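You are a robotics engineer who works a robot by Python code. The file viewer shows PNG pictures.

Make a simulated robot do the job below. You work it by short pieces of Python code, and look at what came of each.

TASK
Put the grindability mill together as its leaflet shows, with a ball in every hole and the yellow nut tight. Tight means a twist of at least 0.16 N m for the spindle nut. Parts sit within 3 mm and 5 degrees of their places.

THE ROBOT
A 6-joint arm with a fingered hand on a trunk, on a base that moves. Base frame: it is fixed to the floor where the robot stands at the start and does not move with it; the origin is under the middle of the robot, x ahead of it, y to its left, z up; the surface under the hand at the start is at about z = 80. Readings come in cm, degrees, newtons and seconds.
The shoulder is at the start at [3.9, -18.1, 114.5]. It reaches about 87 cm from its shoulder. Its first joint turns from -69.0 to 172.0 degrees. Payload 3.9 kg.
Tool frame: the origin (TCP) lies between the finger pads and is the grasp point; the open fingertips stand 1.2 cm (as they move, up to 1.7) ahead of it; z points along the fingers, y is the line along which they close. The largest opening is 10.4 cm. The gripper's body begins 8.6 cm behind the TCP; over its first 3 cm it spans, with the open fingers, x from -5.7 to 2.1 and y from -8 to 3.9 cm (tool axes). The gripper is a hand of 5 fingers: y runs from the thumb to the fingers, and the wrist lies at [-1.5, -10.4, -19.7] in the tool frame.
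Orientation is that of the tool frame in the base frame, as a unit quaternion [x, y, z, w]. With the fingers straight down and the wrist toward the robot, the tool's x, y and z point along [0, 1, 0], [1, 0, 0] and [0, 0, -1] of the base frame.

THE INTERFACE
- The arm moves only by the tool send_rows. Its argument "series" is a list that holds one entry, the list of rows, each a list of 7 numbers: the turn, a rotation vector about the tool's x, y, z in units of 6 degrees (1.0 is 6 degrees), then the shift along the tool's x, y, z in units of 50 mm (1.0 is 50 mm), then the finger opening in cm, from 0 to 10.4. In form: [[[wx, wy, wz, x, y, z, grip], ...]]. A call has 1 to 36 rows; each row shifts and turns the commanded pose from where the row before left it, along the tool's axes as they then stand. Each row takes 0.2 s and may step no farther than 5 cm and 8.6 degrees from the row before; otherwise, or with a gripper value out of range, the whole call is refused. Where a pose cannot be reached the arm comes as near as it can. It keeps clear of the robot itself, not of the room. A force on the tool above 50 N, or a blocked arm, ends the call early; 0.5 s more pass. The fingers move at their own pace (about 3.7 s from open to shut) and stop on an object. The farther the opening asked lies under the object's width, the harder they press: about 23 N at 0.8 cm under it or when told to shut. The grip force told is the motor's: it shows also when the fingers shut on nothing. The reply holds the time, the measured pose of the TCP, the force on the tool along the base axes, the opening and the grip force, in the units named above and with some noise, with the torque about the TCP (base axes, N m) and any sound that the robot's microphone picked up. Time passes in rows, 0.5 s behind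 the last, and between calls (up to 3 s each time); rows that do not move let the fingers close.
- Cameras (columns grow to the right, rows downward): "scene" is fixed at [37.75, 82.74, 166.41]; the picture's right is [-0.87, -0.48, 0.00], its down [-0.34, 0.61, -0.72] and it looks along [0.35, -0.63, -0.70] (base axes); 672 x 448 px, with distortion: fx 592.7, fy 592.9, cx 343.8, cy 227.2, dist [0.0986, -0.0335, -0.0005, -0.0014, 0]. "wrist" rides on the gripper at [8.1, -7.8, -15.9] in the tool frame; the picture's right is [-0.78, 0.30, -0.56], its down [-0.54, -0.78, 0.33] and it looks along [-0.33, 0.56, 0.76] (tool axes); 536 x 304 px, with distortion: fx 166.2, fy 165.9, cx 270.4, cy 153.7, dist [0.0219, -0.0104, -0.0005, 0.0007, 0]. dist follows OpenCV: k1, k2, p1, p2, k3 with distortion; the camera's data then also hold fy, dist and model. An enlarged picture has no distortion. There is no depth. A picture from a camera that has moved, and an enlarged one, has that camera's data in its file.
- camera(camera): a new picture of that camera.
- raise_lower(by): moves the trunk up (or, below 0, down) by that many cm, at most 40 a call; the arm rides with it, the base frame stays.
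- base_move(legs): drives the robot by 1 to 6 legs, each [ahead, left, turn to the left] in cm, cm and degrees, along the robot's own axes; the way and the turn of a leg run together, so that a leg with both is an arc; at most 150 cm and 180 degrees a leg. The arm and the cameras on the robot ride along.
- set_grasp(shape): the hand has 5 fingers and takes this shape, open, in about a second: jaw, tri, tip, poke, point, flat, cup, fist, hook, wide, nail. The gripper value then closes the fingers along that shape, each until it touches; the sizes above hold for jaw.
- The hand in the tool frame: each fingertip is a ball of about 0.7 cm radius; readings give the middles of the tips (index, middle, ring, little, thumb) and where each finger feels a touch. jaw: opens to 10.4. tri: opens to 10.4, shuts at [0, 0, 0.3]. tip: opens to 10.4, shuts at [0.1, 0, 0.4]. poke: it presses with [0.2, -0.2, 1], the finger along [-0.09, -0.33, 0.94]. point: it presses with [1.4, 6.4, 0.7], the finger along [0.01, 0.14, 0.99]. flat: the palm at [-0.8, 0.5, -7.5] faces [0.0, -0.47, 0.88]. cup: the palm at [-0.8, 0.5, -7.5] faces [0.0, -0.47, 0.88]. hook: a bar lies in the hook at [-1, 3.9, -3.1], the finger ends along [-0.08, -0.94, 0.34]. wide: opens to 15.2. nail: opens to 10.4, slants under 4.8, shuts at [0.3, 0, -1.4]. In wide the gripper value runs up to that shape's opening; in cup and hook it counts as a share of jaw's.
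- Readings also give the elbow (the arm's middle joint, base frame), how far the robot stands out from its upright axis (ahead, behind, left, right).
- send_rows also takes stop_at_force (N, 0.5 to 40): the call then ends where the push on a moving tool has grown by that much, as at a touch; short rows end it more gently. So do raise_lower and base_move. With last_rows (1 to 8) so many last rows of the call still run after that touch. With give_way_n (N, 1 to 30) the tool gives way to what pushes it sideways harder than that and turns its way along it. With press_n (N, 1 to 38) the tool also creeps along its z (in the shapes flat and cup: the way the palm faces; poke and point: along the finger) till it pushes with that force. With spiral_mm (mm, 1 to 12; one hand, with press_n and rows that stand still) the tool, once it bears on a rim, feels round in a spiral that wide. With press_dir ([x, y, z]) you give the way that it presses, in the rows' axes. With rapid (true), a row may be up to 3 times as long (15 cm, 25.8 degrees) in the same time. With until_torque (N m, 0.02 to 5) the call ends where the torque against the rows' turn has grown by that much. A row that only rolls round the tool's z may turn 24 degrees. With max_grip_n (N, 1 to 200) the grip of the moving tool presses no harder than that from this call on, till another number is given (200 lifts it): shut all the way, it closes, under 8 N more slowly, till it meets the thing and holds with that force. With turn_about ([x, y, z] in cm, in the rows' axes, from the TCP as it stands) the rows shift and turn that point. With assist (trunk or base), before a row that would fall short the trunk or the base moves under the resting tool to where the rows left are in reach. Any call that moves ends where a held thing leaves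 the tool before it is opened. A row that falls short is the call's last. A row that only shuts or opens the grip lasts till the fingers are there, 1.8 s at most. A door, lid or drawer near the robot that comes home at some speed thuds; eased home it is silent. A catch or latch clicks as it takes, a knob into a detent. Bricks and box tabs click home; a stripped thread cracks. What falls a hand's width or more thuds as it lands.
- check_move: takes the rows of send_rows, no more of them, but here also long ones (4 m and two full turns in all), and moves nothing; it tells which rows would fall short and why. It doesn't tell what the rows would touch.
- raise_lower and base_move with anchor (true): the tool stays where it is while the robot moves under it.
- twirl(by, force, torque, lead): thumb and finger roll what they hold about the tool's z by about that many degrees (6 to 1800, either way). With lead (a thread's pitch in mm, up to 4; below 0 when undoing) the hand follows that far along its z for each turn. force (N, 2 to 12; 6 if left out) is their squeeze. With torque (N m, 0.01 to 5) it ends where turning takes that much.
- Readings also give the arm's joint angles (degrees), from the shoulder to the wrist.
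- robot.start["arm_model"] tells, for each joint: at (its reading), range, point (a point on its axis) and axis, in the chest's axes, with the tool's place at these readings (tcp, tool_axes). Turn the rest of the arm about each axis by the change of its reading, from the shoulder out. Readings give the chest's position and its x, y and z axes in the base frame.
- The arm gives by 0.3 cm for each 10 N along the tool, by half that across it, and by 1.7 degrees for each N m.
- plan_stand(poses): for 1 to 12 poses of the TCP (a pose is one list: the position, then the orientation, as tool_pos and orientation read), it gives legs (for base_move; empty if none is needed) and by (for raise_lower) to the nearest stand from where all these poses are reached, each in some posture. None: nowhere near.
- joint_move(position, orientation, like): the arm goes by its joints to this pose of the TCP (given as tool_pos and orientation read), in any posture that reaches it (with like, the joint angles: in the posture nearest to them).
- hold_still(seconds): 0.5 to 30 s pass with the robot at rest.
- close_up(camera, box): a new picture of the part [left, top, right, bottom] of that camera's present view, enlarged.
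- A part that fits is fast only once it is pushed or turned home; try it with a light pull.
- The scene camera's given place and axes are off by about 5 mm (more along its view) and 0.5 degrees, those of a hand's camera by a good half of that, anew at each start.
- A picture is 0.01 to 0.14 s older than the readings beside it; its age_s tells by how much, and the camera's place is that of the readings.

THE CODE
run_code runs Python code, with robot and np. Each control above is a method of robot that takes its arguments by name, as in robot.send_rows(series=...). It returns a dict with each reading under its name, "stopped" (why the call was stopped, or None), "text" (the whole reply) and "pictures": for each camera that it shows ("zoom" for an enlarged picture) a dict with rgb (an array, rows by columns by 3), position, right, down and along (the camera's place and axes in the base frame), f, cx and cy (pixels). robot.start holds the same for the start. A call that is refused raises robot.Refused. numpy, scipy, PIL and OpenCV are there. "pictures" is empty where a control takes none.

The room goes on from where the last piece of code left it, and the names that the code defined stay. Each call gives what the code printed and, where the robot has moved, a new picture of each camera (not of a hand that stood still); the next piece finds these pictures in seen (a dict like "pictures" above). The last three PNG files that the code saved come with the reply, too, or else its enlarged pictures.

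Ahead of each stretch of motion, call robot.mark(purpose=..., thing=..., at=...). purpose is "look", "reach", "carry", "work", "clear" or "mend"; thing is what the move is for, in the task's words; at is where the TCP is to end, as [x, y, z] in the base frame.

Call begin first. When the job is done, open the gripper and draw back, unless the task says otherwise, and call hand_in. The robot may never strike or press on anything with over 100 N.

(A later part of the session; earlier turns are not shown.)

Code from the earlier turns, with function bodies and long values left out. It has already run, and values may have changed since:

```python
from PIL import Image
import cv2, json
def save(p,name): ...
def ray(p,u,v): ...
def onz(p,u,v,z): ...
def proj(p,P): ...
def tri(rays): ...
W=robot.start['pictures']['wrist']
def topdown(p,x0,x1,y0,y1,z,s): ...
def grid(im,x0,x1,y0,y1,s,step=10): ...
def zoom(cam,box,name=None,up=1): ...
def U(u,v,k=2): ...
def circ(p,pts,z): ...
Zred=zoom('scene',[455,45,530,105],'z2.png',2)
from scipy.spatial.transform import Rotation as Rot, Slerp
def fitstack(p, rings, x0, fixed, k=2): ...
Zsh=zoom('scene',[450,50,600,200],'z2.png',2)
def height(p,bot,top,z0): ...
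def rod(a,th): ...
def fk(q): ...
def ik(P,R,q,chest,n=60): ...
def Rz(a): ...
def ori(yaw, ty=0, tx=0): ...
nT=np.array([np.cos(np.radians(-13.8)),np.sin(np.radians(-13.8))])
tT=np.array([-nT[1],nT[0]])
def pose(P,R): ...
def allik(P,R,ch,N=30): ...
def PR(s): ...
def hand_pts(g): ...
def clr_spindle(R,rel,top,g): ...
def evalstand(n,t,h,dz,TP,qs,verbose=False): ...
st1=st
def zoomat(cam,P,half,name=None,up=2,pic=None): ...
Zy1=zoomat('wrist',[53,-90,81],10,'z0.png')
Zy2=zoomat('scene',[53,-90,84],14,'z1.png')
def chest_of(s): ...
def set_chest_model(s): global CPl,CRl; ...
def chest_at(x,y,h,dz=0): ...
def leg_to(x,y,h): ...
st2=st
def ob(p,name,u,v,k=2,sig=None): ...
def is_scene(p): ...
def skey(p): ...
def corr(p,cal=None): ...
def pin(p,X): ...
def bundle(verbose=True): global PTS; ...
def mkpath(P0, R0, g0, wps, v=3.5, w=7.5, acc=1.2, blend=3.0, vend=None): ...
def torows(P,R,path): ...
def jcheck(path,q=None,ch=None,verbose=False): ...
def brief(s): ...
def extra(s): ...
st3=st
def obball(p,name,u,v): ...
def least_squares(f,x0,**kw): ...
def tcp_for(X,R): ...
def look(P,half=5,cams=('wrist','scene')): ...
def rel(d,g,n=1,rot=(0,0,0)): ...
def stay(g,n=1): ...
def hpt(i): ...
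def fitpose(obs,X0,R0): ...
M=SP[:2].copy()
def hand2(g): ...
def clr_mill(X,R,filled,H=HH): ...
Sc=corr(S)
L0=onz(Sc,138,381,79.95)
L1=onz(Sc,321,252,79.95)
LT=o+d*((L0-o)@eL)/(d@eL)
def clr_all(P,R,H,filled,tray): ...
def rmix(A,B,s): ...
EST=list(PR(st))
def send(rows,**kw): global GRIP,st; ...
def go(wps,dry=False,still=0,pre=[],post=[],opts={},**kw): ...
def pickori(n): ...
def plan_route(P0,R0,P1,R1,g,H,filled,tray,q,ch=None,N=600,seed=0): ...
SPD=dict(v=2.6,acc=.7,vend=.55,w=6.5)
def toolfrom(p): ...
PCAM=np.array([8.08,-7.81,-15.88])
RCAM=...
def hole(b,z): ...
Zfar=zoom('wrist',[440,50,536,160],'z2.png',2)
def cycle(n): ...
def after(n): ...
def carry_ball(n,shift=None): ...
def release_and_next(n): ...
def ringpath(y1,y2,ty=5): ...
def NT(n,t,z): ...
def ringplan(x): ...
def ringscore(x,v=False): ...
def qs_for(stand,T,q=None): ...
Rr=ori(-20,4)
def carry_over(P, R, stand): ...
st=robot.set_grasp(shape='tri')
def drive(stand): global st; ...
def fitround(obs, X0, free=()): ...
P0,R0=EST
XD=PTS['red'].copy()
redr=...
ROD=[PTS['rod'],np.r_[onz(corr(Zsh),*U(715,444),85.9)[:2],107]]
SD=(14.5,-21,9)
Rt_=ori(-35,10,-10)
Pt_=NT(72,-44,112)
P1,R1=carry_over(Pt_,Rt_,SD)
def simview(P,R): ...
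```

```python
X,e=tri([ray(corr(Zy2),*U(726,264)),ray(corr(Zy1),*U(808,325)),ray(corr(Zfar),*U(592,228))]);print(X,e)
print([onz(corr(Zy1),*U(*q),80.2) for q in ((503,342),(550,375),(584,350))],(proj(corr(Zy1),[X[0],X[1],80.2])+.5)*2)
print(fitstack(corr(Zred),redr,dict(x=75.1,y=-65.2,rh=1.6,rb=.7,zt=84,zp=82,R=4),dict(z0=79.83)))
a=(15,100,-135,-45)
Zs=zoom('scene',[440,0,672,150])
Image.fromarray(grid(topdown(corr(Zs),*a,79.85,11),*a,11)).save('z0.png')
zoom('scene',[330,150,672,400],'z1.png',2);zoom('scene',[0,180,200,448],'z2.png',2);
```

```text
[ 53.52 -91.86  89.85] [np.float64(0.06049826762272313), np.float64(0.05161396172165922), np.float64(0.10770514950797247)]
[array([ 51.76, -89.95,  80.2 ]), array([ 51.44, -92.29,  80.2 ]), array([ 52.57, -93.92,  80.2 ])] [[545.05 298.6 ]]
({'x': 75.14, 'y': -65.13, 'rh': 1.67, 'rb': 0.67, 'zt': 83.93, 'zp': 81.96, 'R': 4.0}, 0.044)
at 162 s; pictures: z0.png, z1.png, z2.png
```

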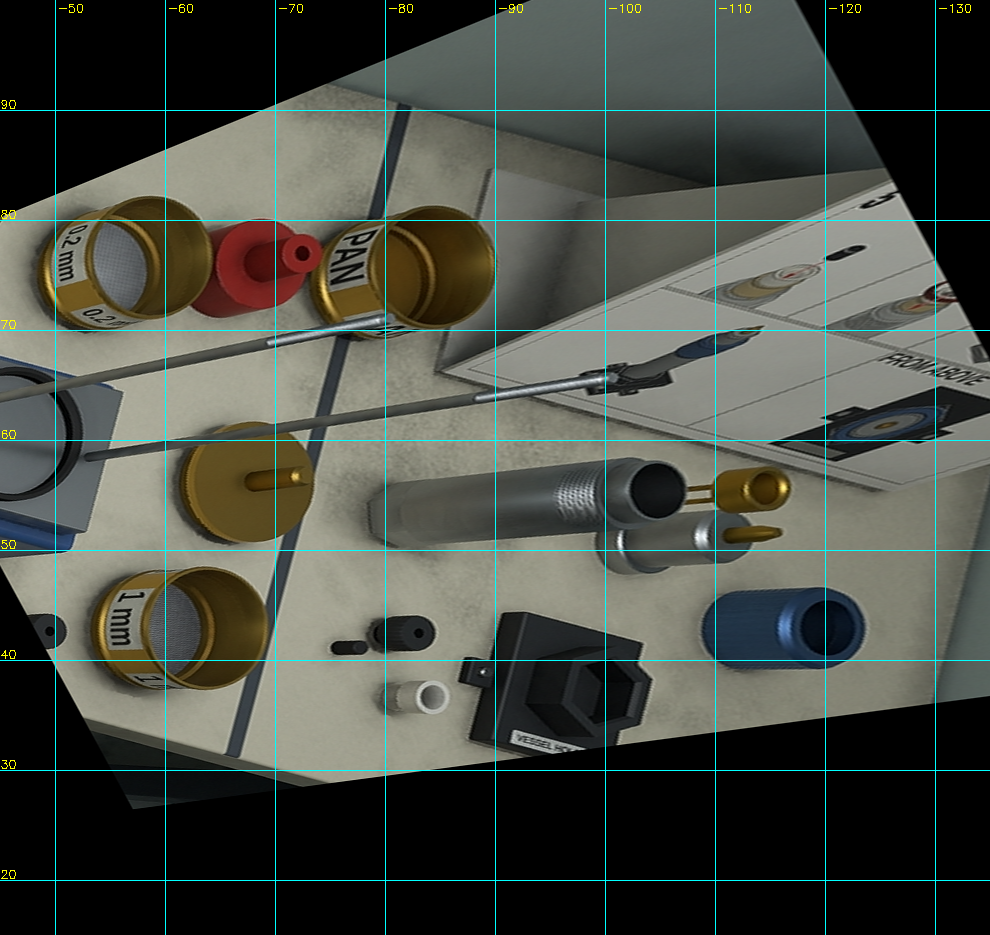

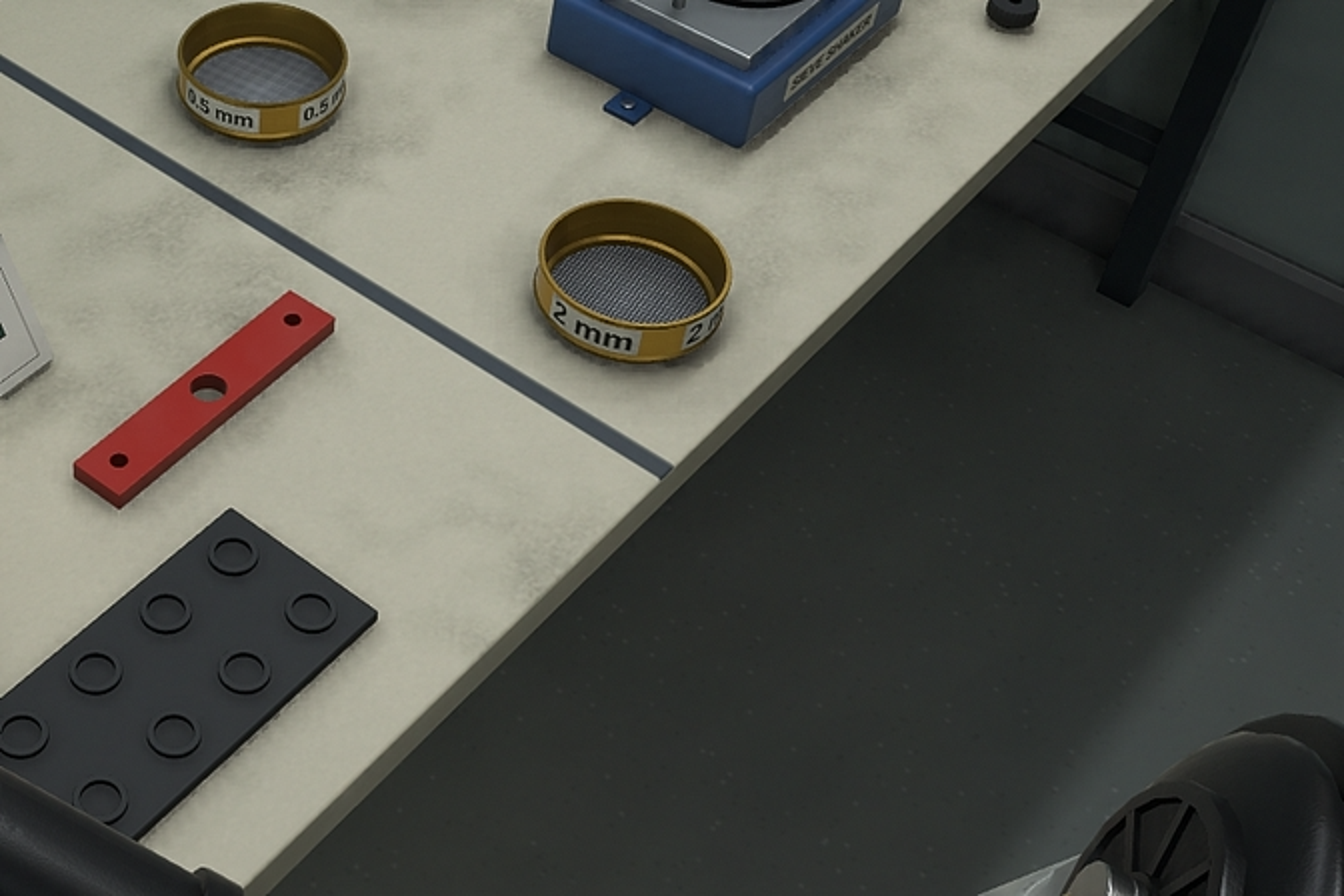

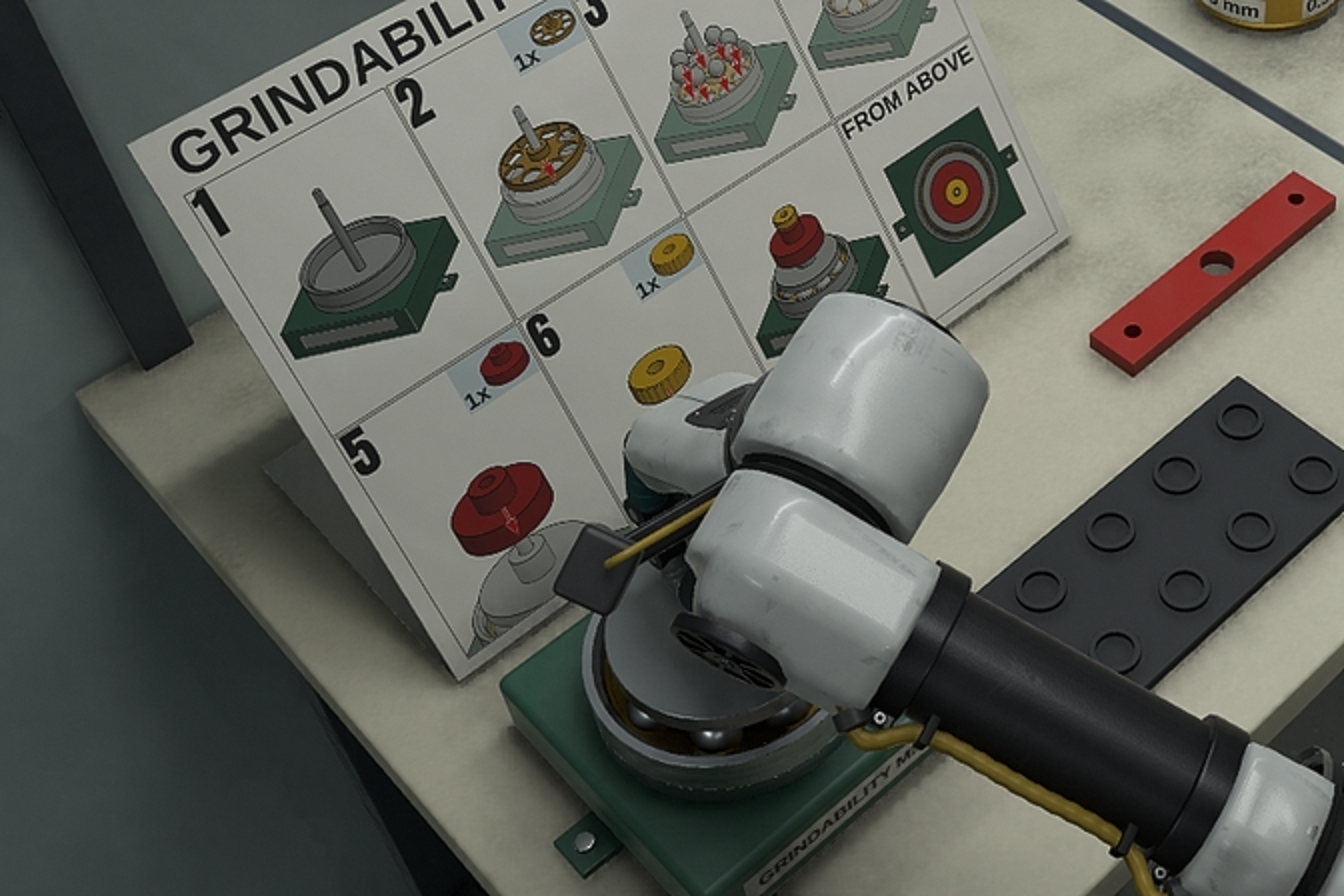

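```python
Rd=ori(-22,4);Rt_=ori(-22,4,-12);Pt_=NT(78,-42,112)
print(qs_for(SD,[(XD,Rd),(XD+[-2,1,8],Rd),(Pt_,Rt_)]))
P1,R1=carry_over(Pt_,Rt_,SD);print(P1)
P0,R0=EST;w=[(P0+[0,0,9.5],R0,6,2),(P1,R1,7)]
path=mkpath(P0,R0,4.6,w,**SPD);c=jcheck(path);print(c)
t=robot.check_move(series=[torows(P0,R0,path)])['text'];assert t.startswith('every row') and c['q'][1]<65,t
chx=chest_at(*NT(SD[0],SD[1],0)[:2],SD[2]);ps=chx[0]+fk(c['q'])[2]@chx[1].T;print(np.c_[ps[:,:2]@nT,ps[:,:2]@tT,ps[:,2]])
robot.mark(purpose='clear',thing='grey grinding ring',at=P1.tolist())
send(stay(4.6));go(w,**dict(SPD,v=3.2))
Zring=zoomat('scene',np.r_[M,89],7,'z0.png',2)
```

```text
[[37, 25, 48, 13, -51, 18, 0.0], [31, 30, 72, 16, -68, 24, 0.0], [24, 41, 116, 18, -94, 41, 0.0]]
[ 78.55  37.15 112.  ]
{'n': 14, 'err': 0.02, 'dq': 4, 'margin': 19, 'elz': 99, 'q6': 79, 'q': array([ 24.,  41.,   0., 116.,  18., -94.,  41.])}
[[ 20.3  -31.09 129.17]
 [ 23.   -37.52 129.17]
 [ 43.04 -52.65 107.43]
 [ 50.71 -48.32 112.48]
 [ 63.53 -42.53 128.75]
 [ 67.65 -42.86 125.13]]
stopped: None | t 164.3 [79.96, 46.43, 90.6] F [0.3, 0.0, -0.2] T [0.0, 0.02, -0.02] gap 4.59 gf 0.1 q [17.9, 13.8, 0.0, 96.5, -0.4, -78.6, 29.1]
  > mean force: [-0.07, 0.2, -0.91]
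stopped: None | t 167.2 [78.38, 37.09, 111.78] F [-0.6, 0.9, 0.5] T [0.03, -0.02, -0.04] gap 7.0 gf 0.0 q [23.6, 42.0, 0.0, 116.9, 18.7, -93.8, 41.3]
  miss [-0.17 -0.06 -0.22] [ 0.15 -0.23  0.16]
at 167 s; pictures: scene, wrist, z0.png
```

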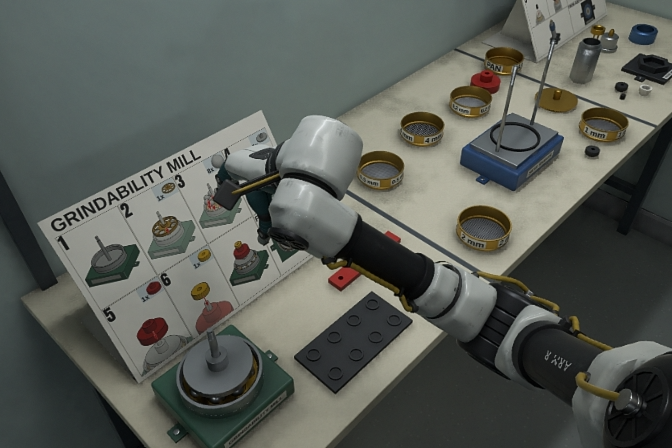

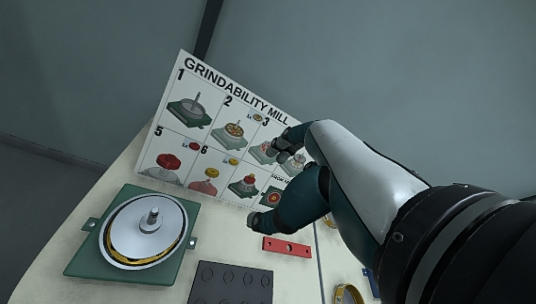

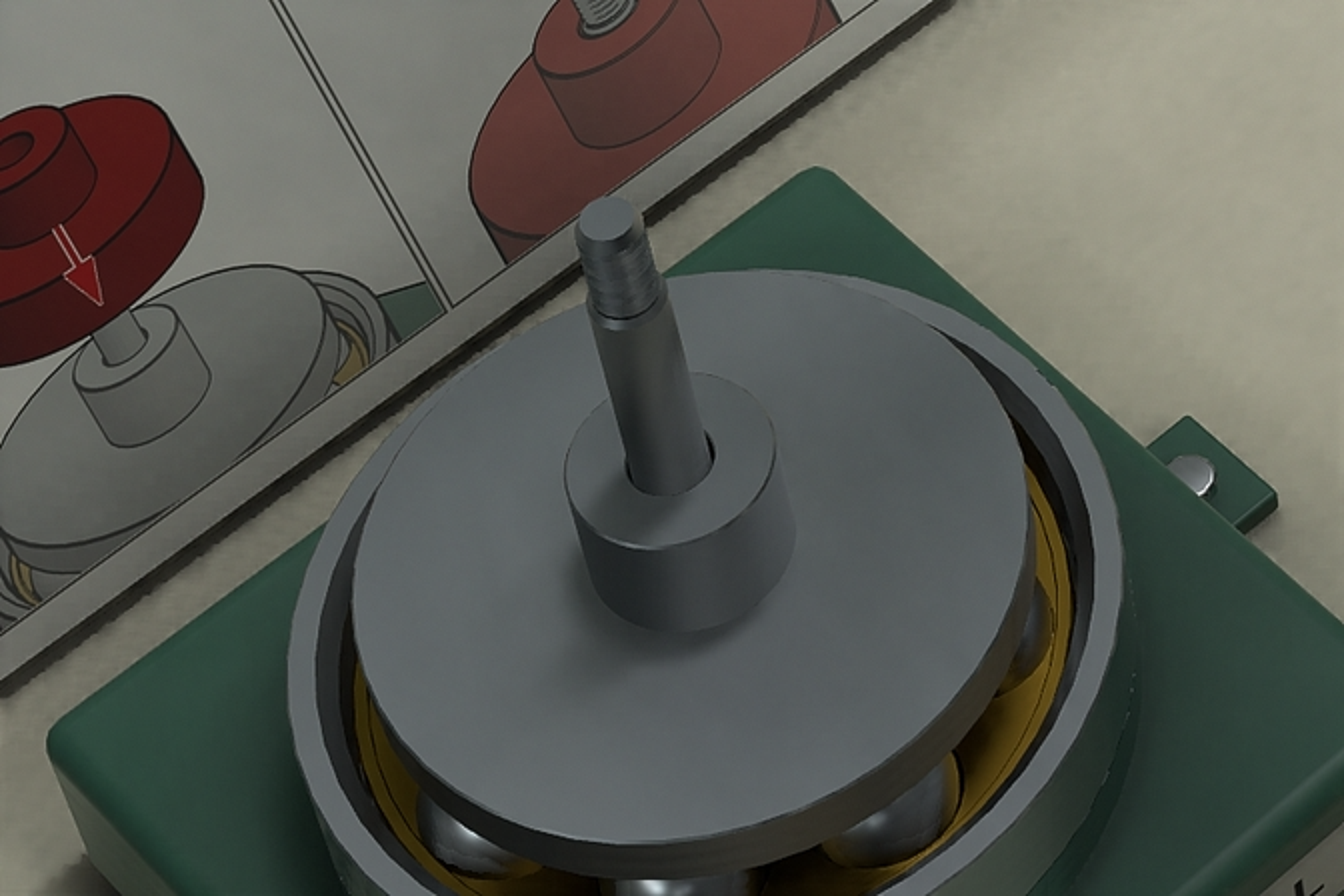

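```python
print(fitstack(corr(Zring),[('rh','zt',[(565,475),(777,440),(650,549),(700,373)]),('R','zp',[(352,600),(1030,500),(640,843),(740,270),(420,755)])],dict(x=80,y=46.6,zp=88.4,rh=1.6,R=5.2),dict(zt=90.7)))
XD=np.array([75.15,-65.17,83.92])
robot.mark(purpose='reach',thing='red weight',at=(XD-[0,0,.4]).tolist())
drive(SD)
Za,Zb_=look(XD,10);print((proj(corr(Za),XD)+.5)*2-.5,(proj(corr(Zb_),XD)+.5)*2-.5)
zoom('wrist',[240,210,400,304],'z2.png',2);
```

```text
({'x': 79.99, 'y': 46.61, 'zp': 88.43, 'rh': 1.6, 'R': 5.2}, 0.018)
stopped: None | t 174.9 [65.02, -59.44, 111.82] F [0.5, 1.0, 0.0] T [0.03, -0.02, -0.02] gap 7.0 gf 0.1 q [23.7, 41.8, 0.0, 116.9, 18.6, -93.9, 41.2]
[8.78, -23.59, 8.6]
[[524.48 303.02]] [[679.   517.31]]
at 175 s; pictures: scene, wrist, z0.png, z1.png, z2.png
```

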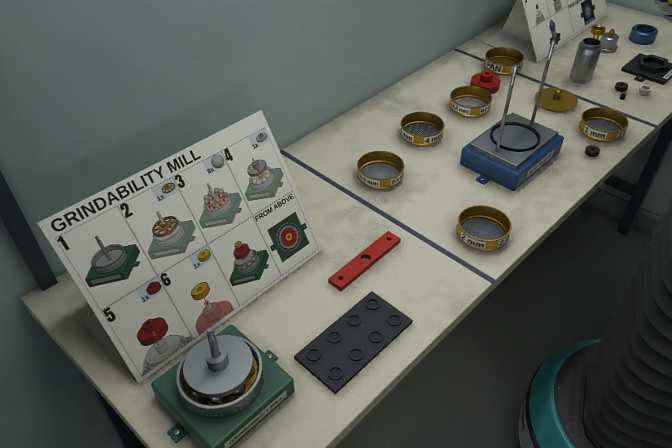

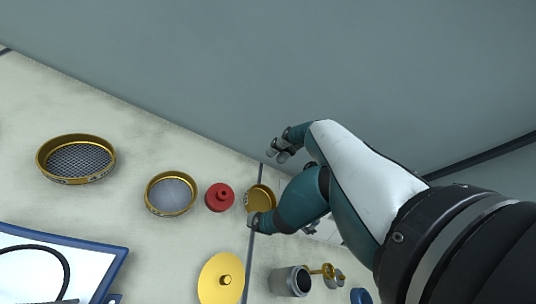

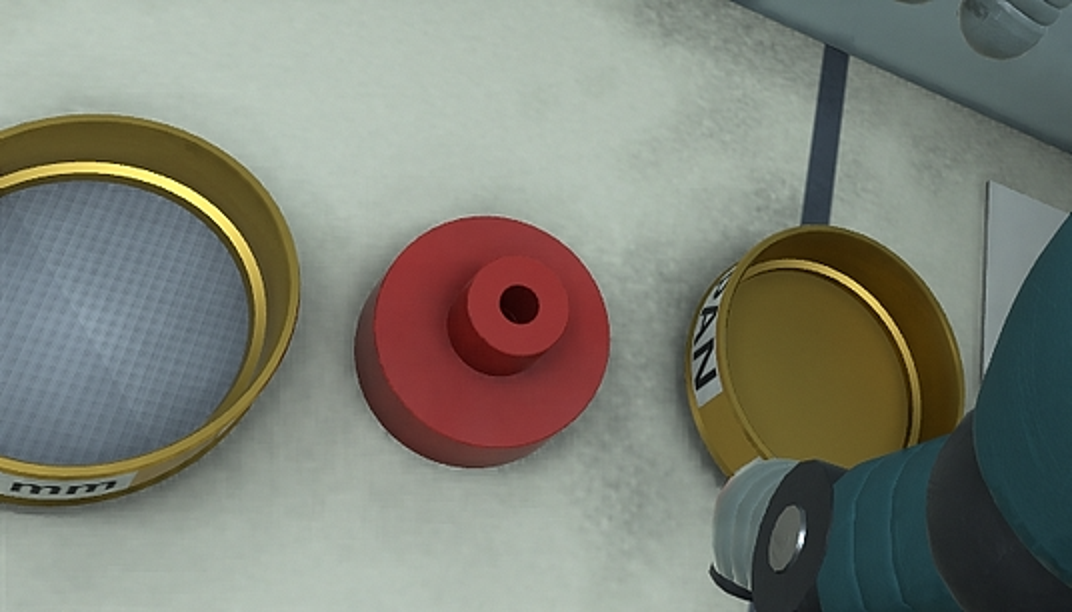

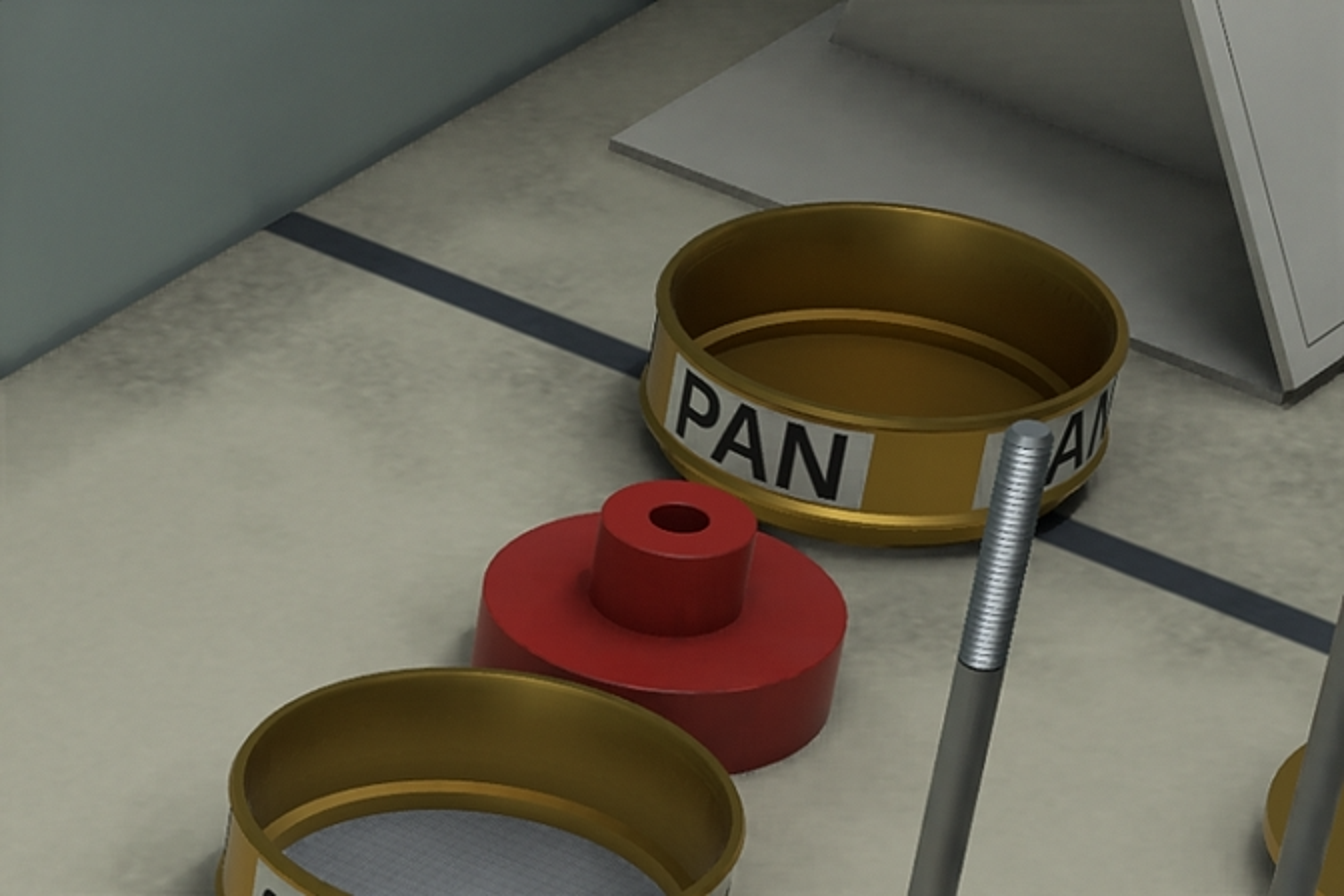

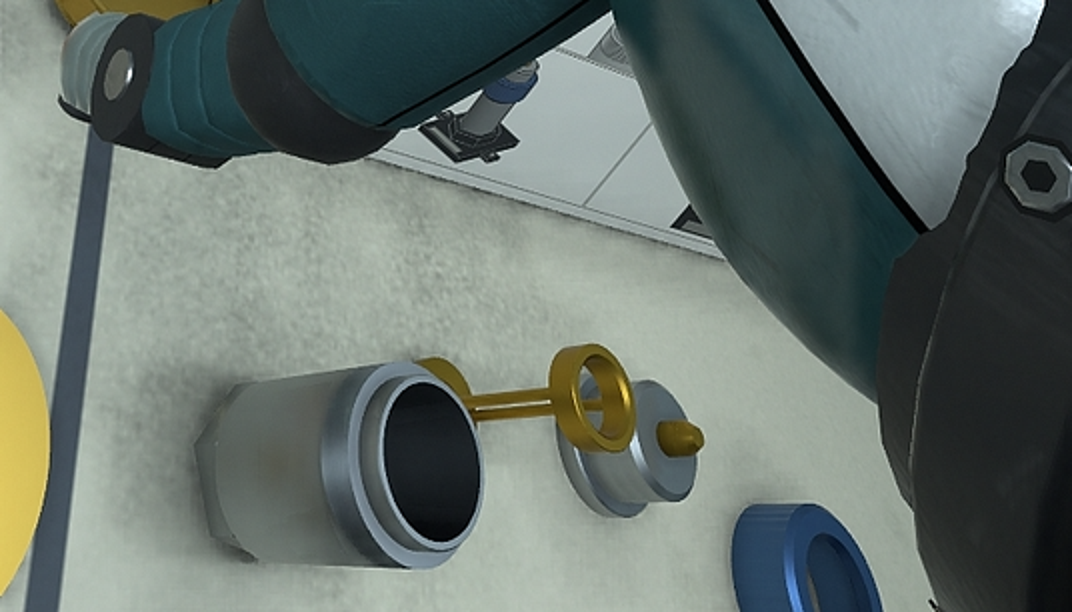

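```python
ob(Za,'red',519,304);bundle(False);XD=PTS['red'].copy();print(XD)
mask=np.zeros((304,536),np.uint8)
cv2.fillPoly(mask,[np.array([(264,150),(290,122),(330,117),(430,183),(536,198),(536,304),(379,304),(371,272),(345,246),(328,213),(290,237),(245,232),(245,210),(274,205),(287,180),(300,165),(280,166)])],1)
def visible(P,R,X):
    Rc=R@RCAM;p=dict(W);p.update(position=P+R@PCAM,right=Rc[:,0],down=Rc[:,1],along=Rc[:,2]);u=proj(p,X);d=X-p['position']
    ok=(d@p['along']/np.linalg.norm(d,axis=1)>.45)&(u[:,0]>2)&(u[:,0]<533)&(u[:,1]>2)&(u[:,1]<301)
    ui=np.clip(u,0,[535,303]).astype(int);return ok&(mask[ui[:,1],ui[:,0]]==0)
XT=np.array([NT(n,t,80) for n in range(50,68,3) for t in range(-114,-86,3)])
Pv=EST[0]+[1,-2,-3]
for tx in (-12,-6,0,6):
    print(tx,[[round(float(visible(Pv,ori(y,ty,tx),XT).mean()),1) for ty in (4,-4,-12)] for y in (-22,-30,-38)])
```

```text
rms 0.47397186433979543 max 2.7522671603314217 
s [-0.12 -0.1   0.15  0.54 -0.07  0.22] [0.13 0.14 0.13 0.09 0.08 0.07] 
w [ 0.08  0.13  0.12 -0.06  0.27  0.03] [0.06 0.05 0.1  0.09 0.08 0.06]
[ 75.11 -64.98  84.  ]
-12 [[0.0, 0.0, 0.0], [0.1, 0.3, 0.4], [0.4, 0.8, 0.8]]
-6 [[0.0, 0.0, 0.2], [0.2, 0.5, 0.6], [0.4, 0.9, 1.0]]
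0 [[0.1, 0.2, 0.4], [0.3, 0.7, 0.9], [0.3, 0.8, 1.0]]
6 [[0.2, 0.5, 0.7], [0.4, 0.9, 1.0], [0.3, 0.7, 0.9]]
at 175 s; pictures: none, as the robot has not moved
```

```python
go([(Pv,ori(-32,-6,2),7)],dry=True,**SPD)
robot.mark(purpose='look',thing='yellow nut',at=Pv.tolist())
go([(Pv,ori(-32,-6,2),7)],**SPD)
Zcor=zoomat('wrist',NT(60,-95,80),16,'z0.png')
```

```text
{'n': 7, 'err': 0.01, 'dq': 5, 'margin': 7, 'elz': 107, 'q6': 95, 'q': array([  39.,   27.,    0.,   96.,    1., -108.,   27.])}
every row is in reach
fingertips at the last pose, as now bent (base frame): [[69.9, -62.9, 108.3], [69.1, -64.5, 108.4], [64.6, -62.8, 114.7], [64.0, -63.7, 115.5], [62.4, -59.3, 108.7]]
stopped: None | t 176.7 [65.99, -61.49, 108.97] F [0.2, 0.2, 0.5] T [0.0, -0.01, 0.01] gap 7.0 gf 0.0 q [39.0, 27.5, 0.0, 96.4, 1.0, -108.4, 27.0]
  miss [-0.03 -0.05  0.15] [0.38 0.06 0.1 ]
at 177 s; pictures: scene, wrist, z0.png
```

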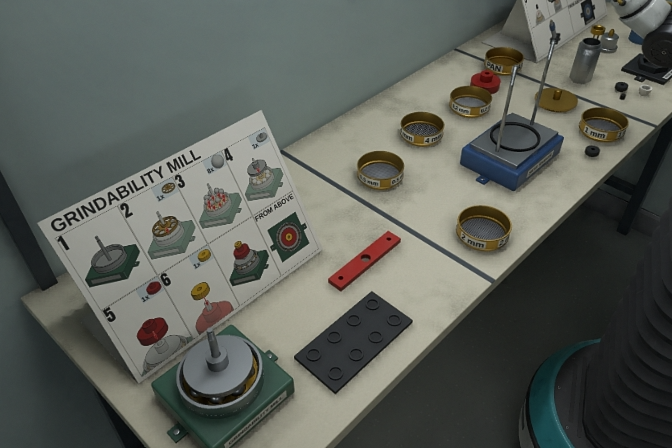

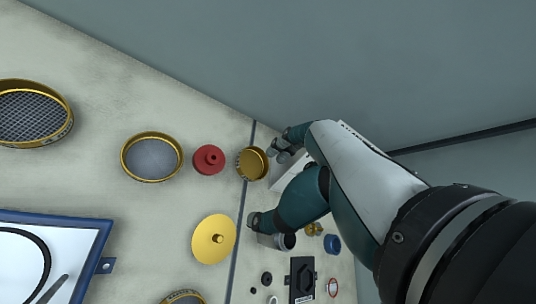

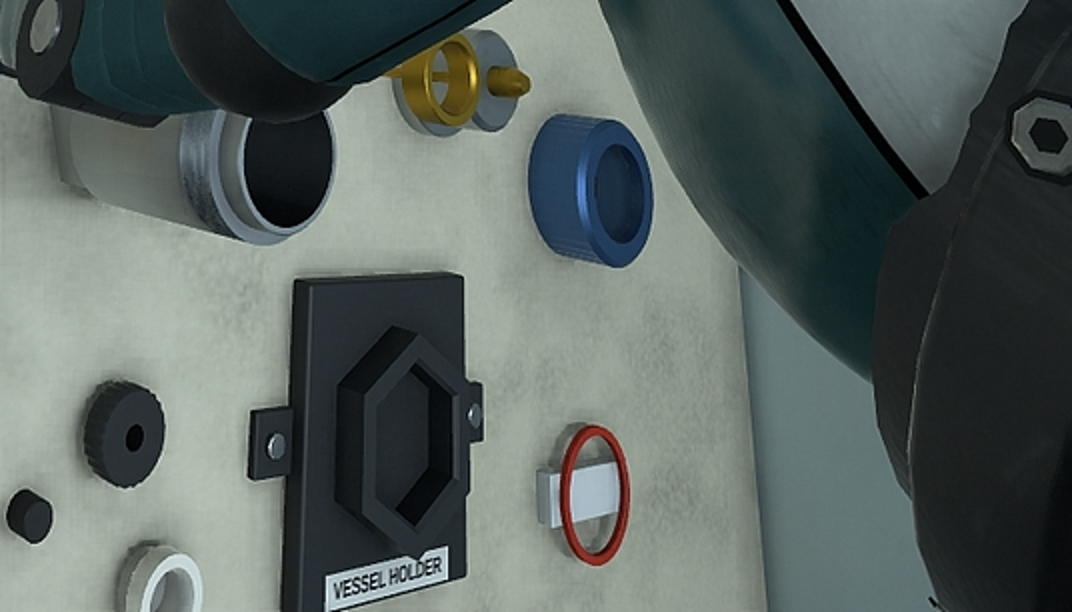

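```python
Wv=robot.camera(camera='wrist')['pictures']['wrist']
zoom('wrist',[140,220,300,304],'z0.png',2);Zv2=zoom('wrist',[180,115,330,215],'z1.png',2);zoom('scene',[585,5,672,65],'z2.png',2);
```

```text
at 177 s; pictures: z0.png, z1.png, z2.png
```

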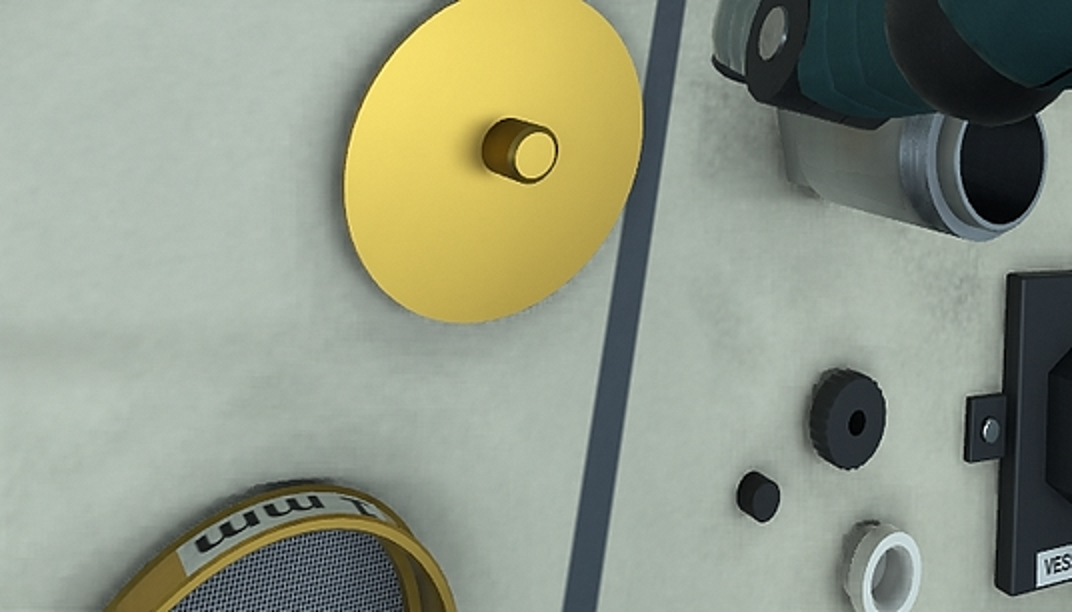

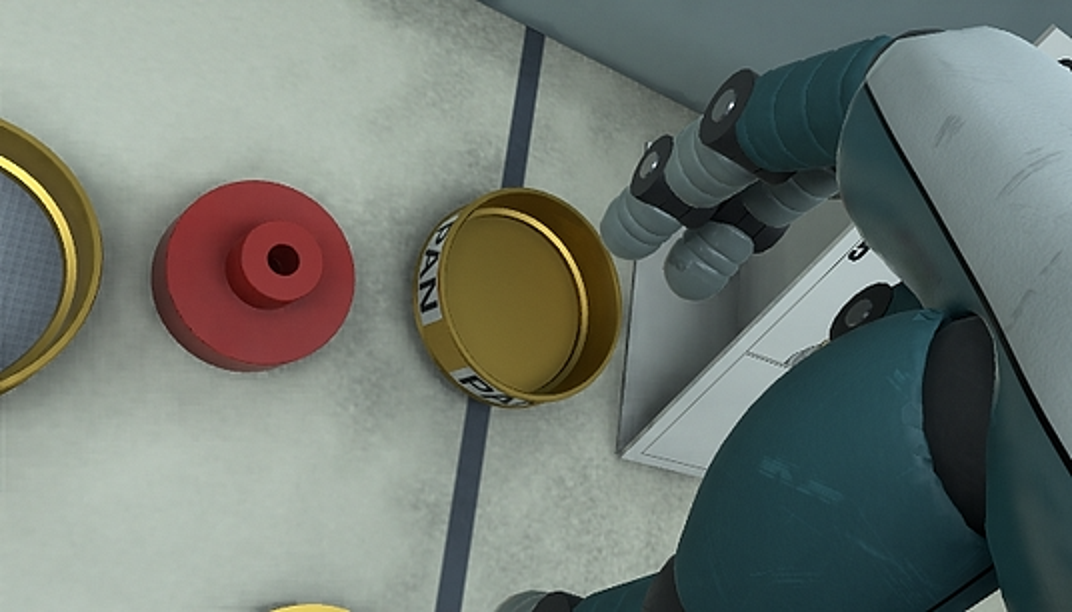

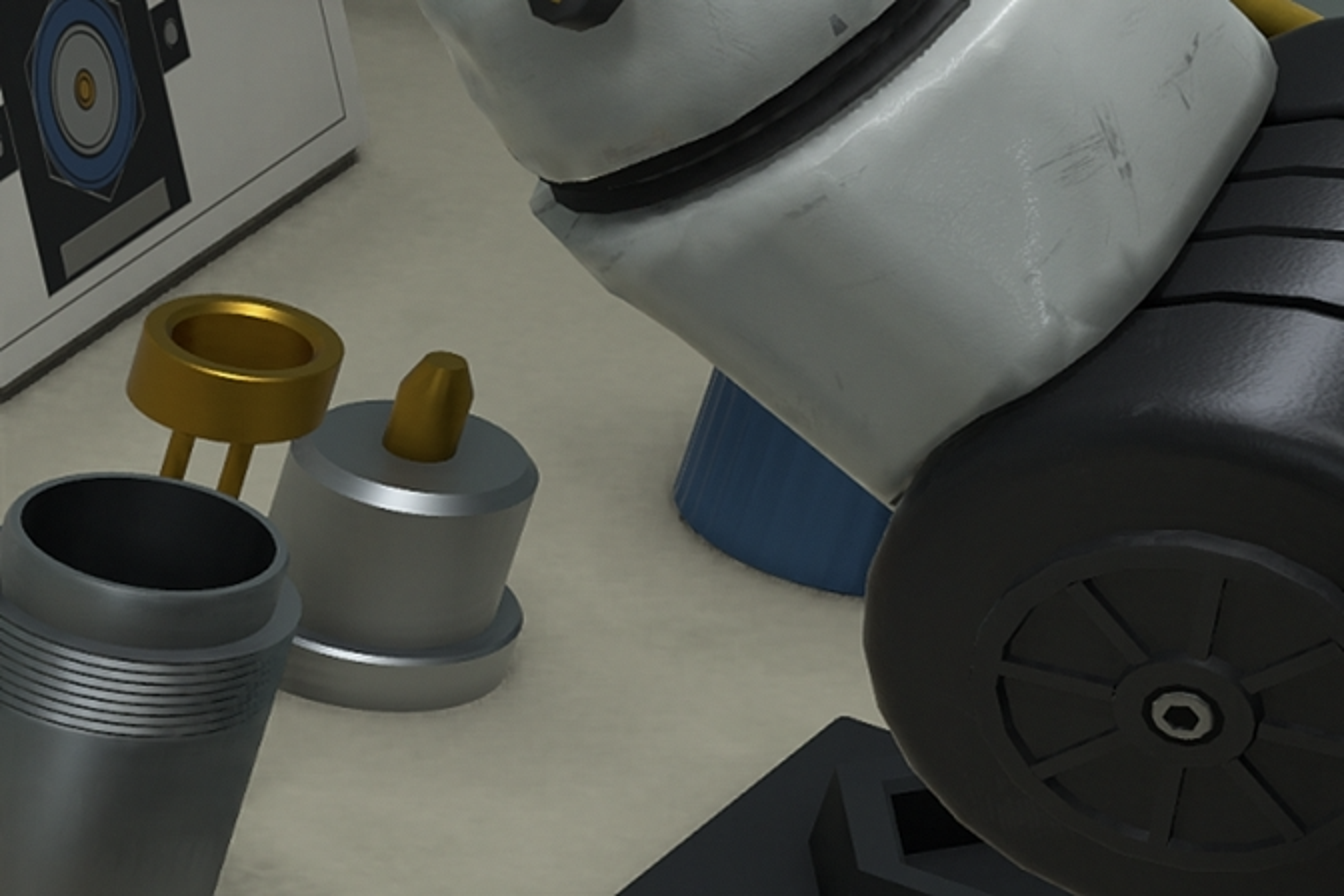

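```python
Zc2=corr(Zy2)
bell=fitstack(Zc2,[('r1','zt',[(909,345),(830,358),(820,302)]),('r0','z0',[(820,493),(885,472),(770,486)]),(None,'zn',[(851,276)])],dict(x=50.8,y=-101.7,r1=2.6,zt=85,r0=3.2,zn=87),dict(z0=79.85));print(bell)
cap=fitstack(Zc2,[('r','zt',[(1252,305),(1130,337),(1020,285)]),('r','z0',[(1120,425),(1200,410),(1020,392)])],dict(x=43,y=-112,r=3.8,zt=83.5),dict(z0=79.85));print(cap)
CYL=[(53.1,-81.1,3.0,90),(bell[0]['x'],bell[0]['y'],2.7,bell[0]['zt']),(cap[0]['x'],cap[0]['y'],3.8,83.5),(37,-95.5,3.8,83),(75,-78.5,5.3,83.6),(43,-59,5.3,83.6)]
K0=onz(Zc2,*U(178,570),79.85);K1=onz(Zc2,*U(803,150),79.85);print(K0,K1)
up2=np.r_[nT*16.2,25];QUAD=[(L0,L1-L0,LT-L0),(K0,K1-K0,up2)]
TRI=[((L0+L1)/2,np.r_[nT*15,0],(LT-L0)*.9),((K0+K1)/2,np.r_[nT*15,0],up2*.9)]
def unocc(o,X):
    d=o-X;ok=np.ones(len(X),bool)
    for x,y,r,h in CYL:
        s1=np.clip((h-X[:,2])/d[:,2],0,1);s=np.clip(((np.array([x,y])-X[:,:2])*d[:,:2]).sum(1)/(d[:,:2]**2).sum(1),0,s1)
        ok&=np.linalg.norm(X[:,:2]+d[:,:2]*s[:,None]-[x,y],axis=1)>r
    for k,(a,u,v) in enumerate(QUAD+TRI):
        n=np.cross(u,v);s=((a-X)@n)/(d@n);Y=X+d*s[:,None]-a;c=np.linalg.lstsq(np.c_[u,v],Y.T,rcond=None)[0]
        ok&=~((s>0)&(s<1)&(c.min(0)>0)&((c.max(0) if k<2 else c.sum(0))<1))
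    return ok
ns=np.arange(107.5,47,-.5);ts=np.arange(77,-117.5,-.5);G=np.array([NT(n,t,81) for n in ns for t in ts])
u=proj(Sc,G);vis=unocc(Sc['position'],G)&(u[:,0]>0)&(u[:,0]<672)&(u[:,1]>0)&(u[:,1]<448)
views=[PR(robot.start),PR(st1),PR(st2),PR(st3),toolfrom(Zfar),toolfrom(Za),toolfrom(Zcor),(np.array([82.7,1.4,97.2]),Rr),(np.array([88.9,-1,82.6]),Rr)]
for P,R in views: vis|=visible(P,R,G)&unocc(P+R@PCAM,G)
V=vis.reshape(len(ns),len(ts));Image.fromarray((V*200+30).astype(np.uint8)).resize((len(ts)*3,len(ns)*3),0).save('z0.png')
from scipy import ndimage as ndi
D=ndi.distance_transform_edt(np.pad(~V,1))[1:-1,1:-1]*.5;lab,k=ndi.label(~V)
for i in range(1,k+1):
    j=np.unravel_index(np.argmax(D*(lab==i)),D.shape)
    if D[j]>.9: print(ns[j[0]],ts[j[1]],NT(ns[j[0]],ts[j[1]],80),D[j])
```

```text
({'x': 50.57, 'y': -101.83, 'r1': 2.1, 'zt': 84.09, 'r0': 2.73, 'zn': 85.93}, 0.064)
({'x': 42.8, 'y': -112.42, 'r': 3.6, 'zt': 82.79}, 0.094)
[ 66.21 -84.52  79.85] [  55.16 -125.15   79.85]
93.5 56.0 [104.16  32.08  80.  ] 14.080127840328723
93.5 -105.0 [  65.76 -124.27   80.  ] 9.5
92.0 -59.5 [ 75.15 -79.73  80.  ] 5.220153254455275
96.0 -67.0 [ 77.25 -87.97  80.  ] 1.118033988749895
92.5 -77.5 [ 71.34 -97.33  80.  ] 1.4142135623730951
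73.5 -87.0 [  50.63 -102.02   80.  ] 2.692582403567252
71.0 -66.5 [ 53.09 -81.52  80.  ] 3.0
68.5 -99.5 [  42.79 -112.97   80.  ] 4.0
58.5 -84.0 [ 36.77 -95.53  80.  ] 3.640054944640259
56.0 -47.0 [ 43.17 -59.    80.  ] 5.1478150704935
at 177 s; pictures: z0.png
```

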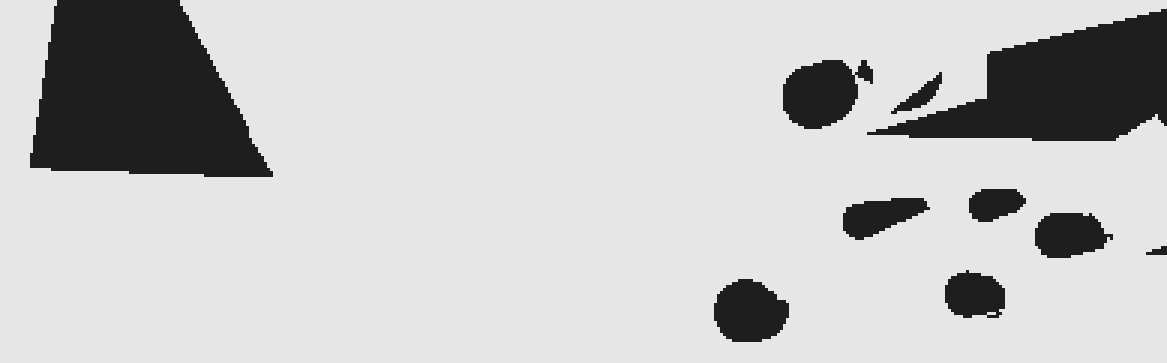

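```python
ob(Zv2,'red',283,260);bundle(False);XD=PTS['red'].copy();print(XD)
Rd=ori(-24,2);Pg=tcp_for(np.r_[XD[:2],83.95-.72],Rd)
w=[(Pg+[-.5,0,6],Rd,5.2,4),(Pg,Rd,5.0)]
go(w,dry=True,**SPD)
robot.mark(purpose='reach',thing='red weight',at=Pg.tolist())
go(w,**SPD)
Za,Zb_=look(XD,5);print(st['fingertips']);print((proj(corr(Za),XD)+.5)*2-.5,(proj(corr(Zb_),XD)+.5)*2-.5)
```

```text
rms 0.46879943472088836 max 2.754734520730039 
s [-0.12 -0.09  0.15  0.55 -0.07  0.22] [0.13 0.14 0.13 0.09 0.08 0.07] 
w [ 0.08  0.13  0.12 -0.06  0.26  0.03] [0.06 0.05 0.1  0.09 0.08 0.06]
[ 75.12 -65.03  83.98]
{'n': 15, 'err': 0.02, 'dq': 6, 'margin': 8, 'elz': 106, 'q6': 49, 'q': array([ 40.,  24.,   0.,  43.,   8., -49.,  20.])}
every row is in reach
fingertips at the last pose, as now bent (base frame): [[79.2, -65.9, 83.2], [78.6, -67.6, 83.2], [73.4, -67.2, 89.1], [72.8, -68.2, 89.7], [71.3, -63.4, 83.3]]
stopped: None | t 180.0 [75.17, -65.16, 83.72] F [1.4, -0.5, 0.0] T [-0.04, 0.05, 0.02] gap 5.09 gf 0.0 q [39.1, 23.6, 0.0, 45.2, 7.5, -50.6, 21.1]
  miss [ 0.06 -0.11  0.14] [ 0.04  0.25 -0.17]
[[0.74, 3.2, 0.48], [-0.89, 3.31, 0.41], [-2.5, -0.7, -5.49], [-3.6, -0.81, -6.31], [-0.04, -3.38, 0.32]]
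[[526.82 299.65]] [[681.61 588.44]]
at 180 s; pictures: scene, wrist, z0.png, z1.png
```

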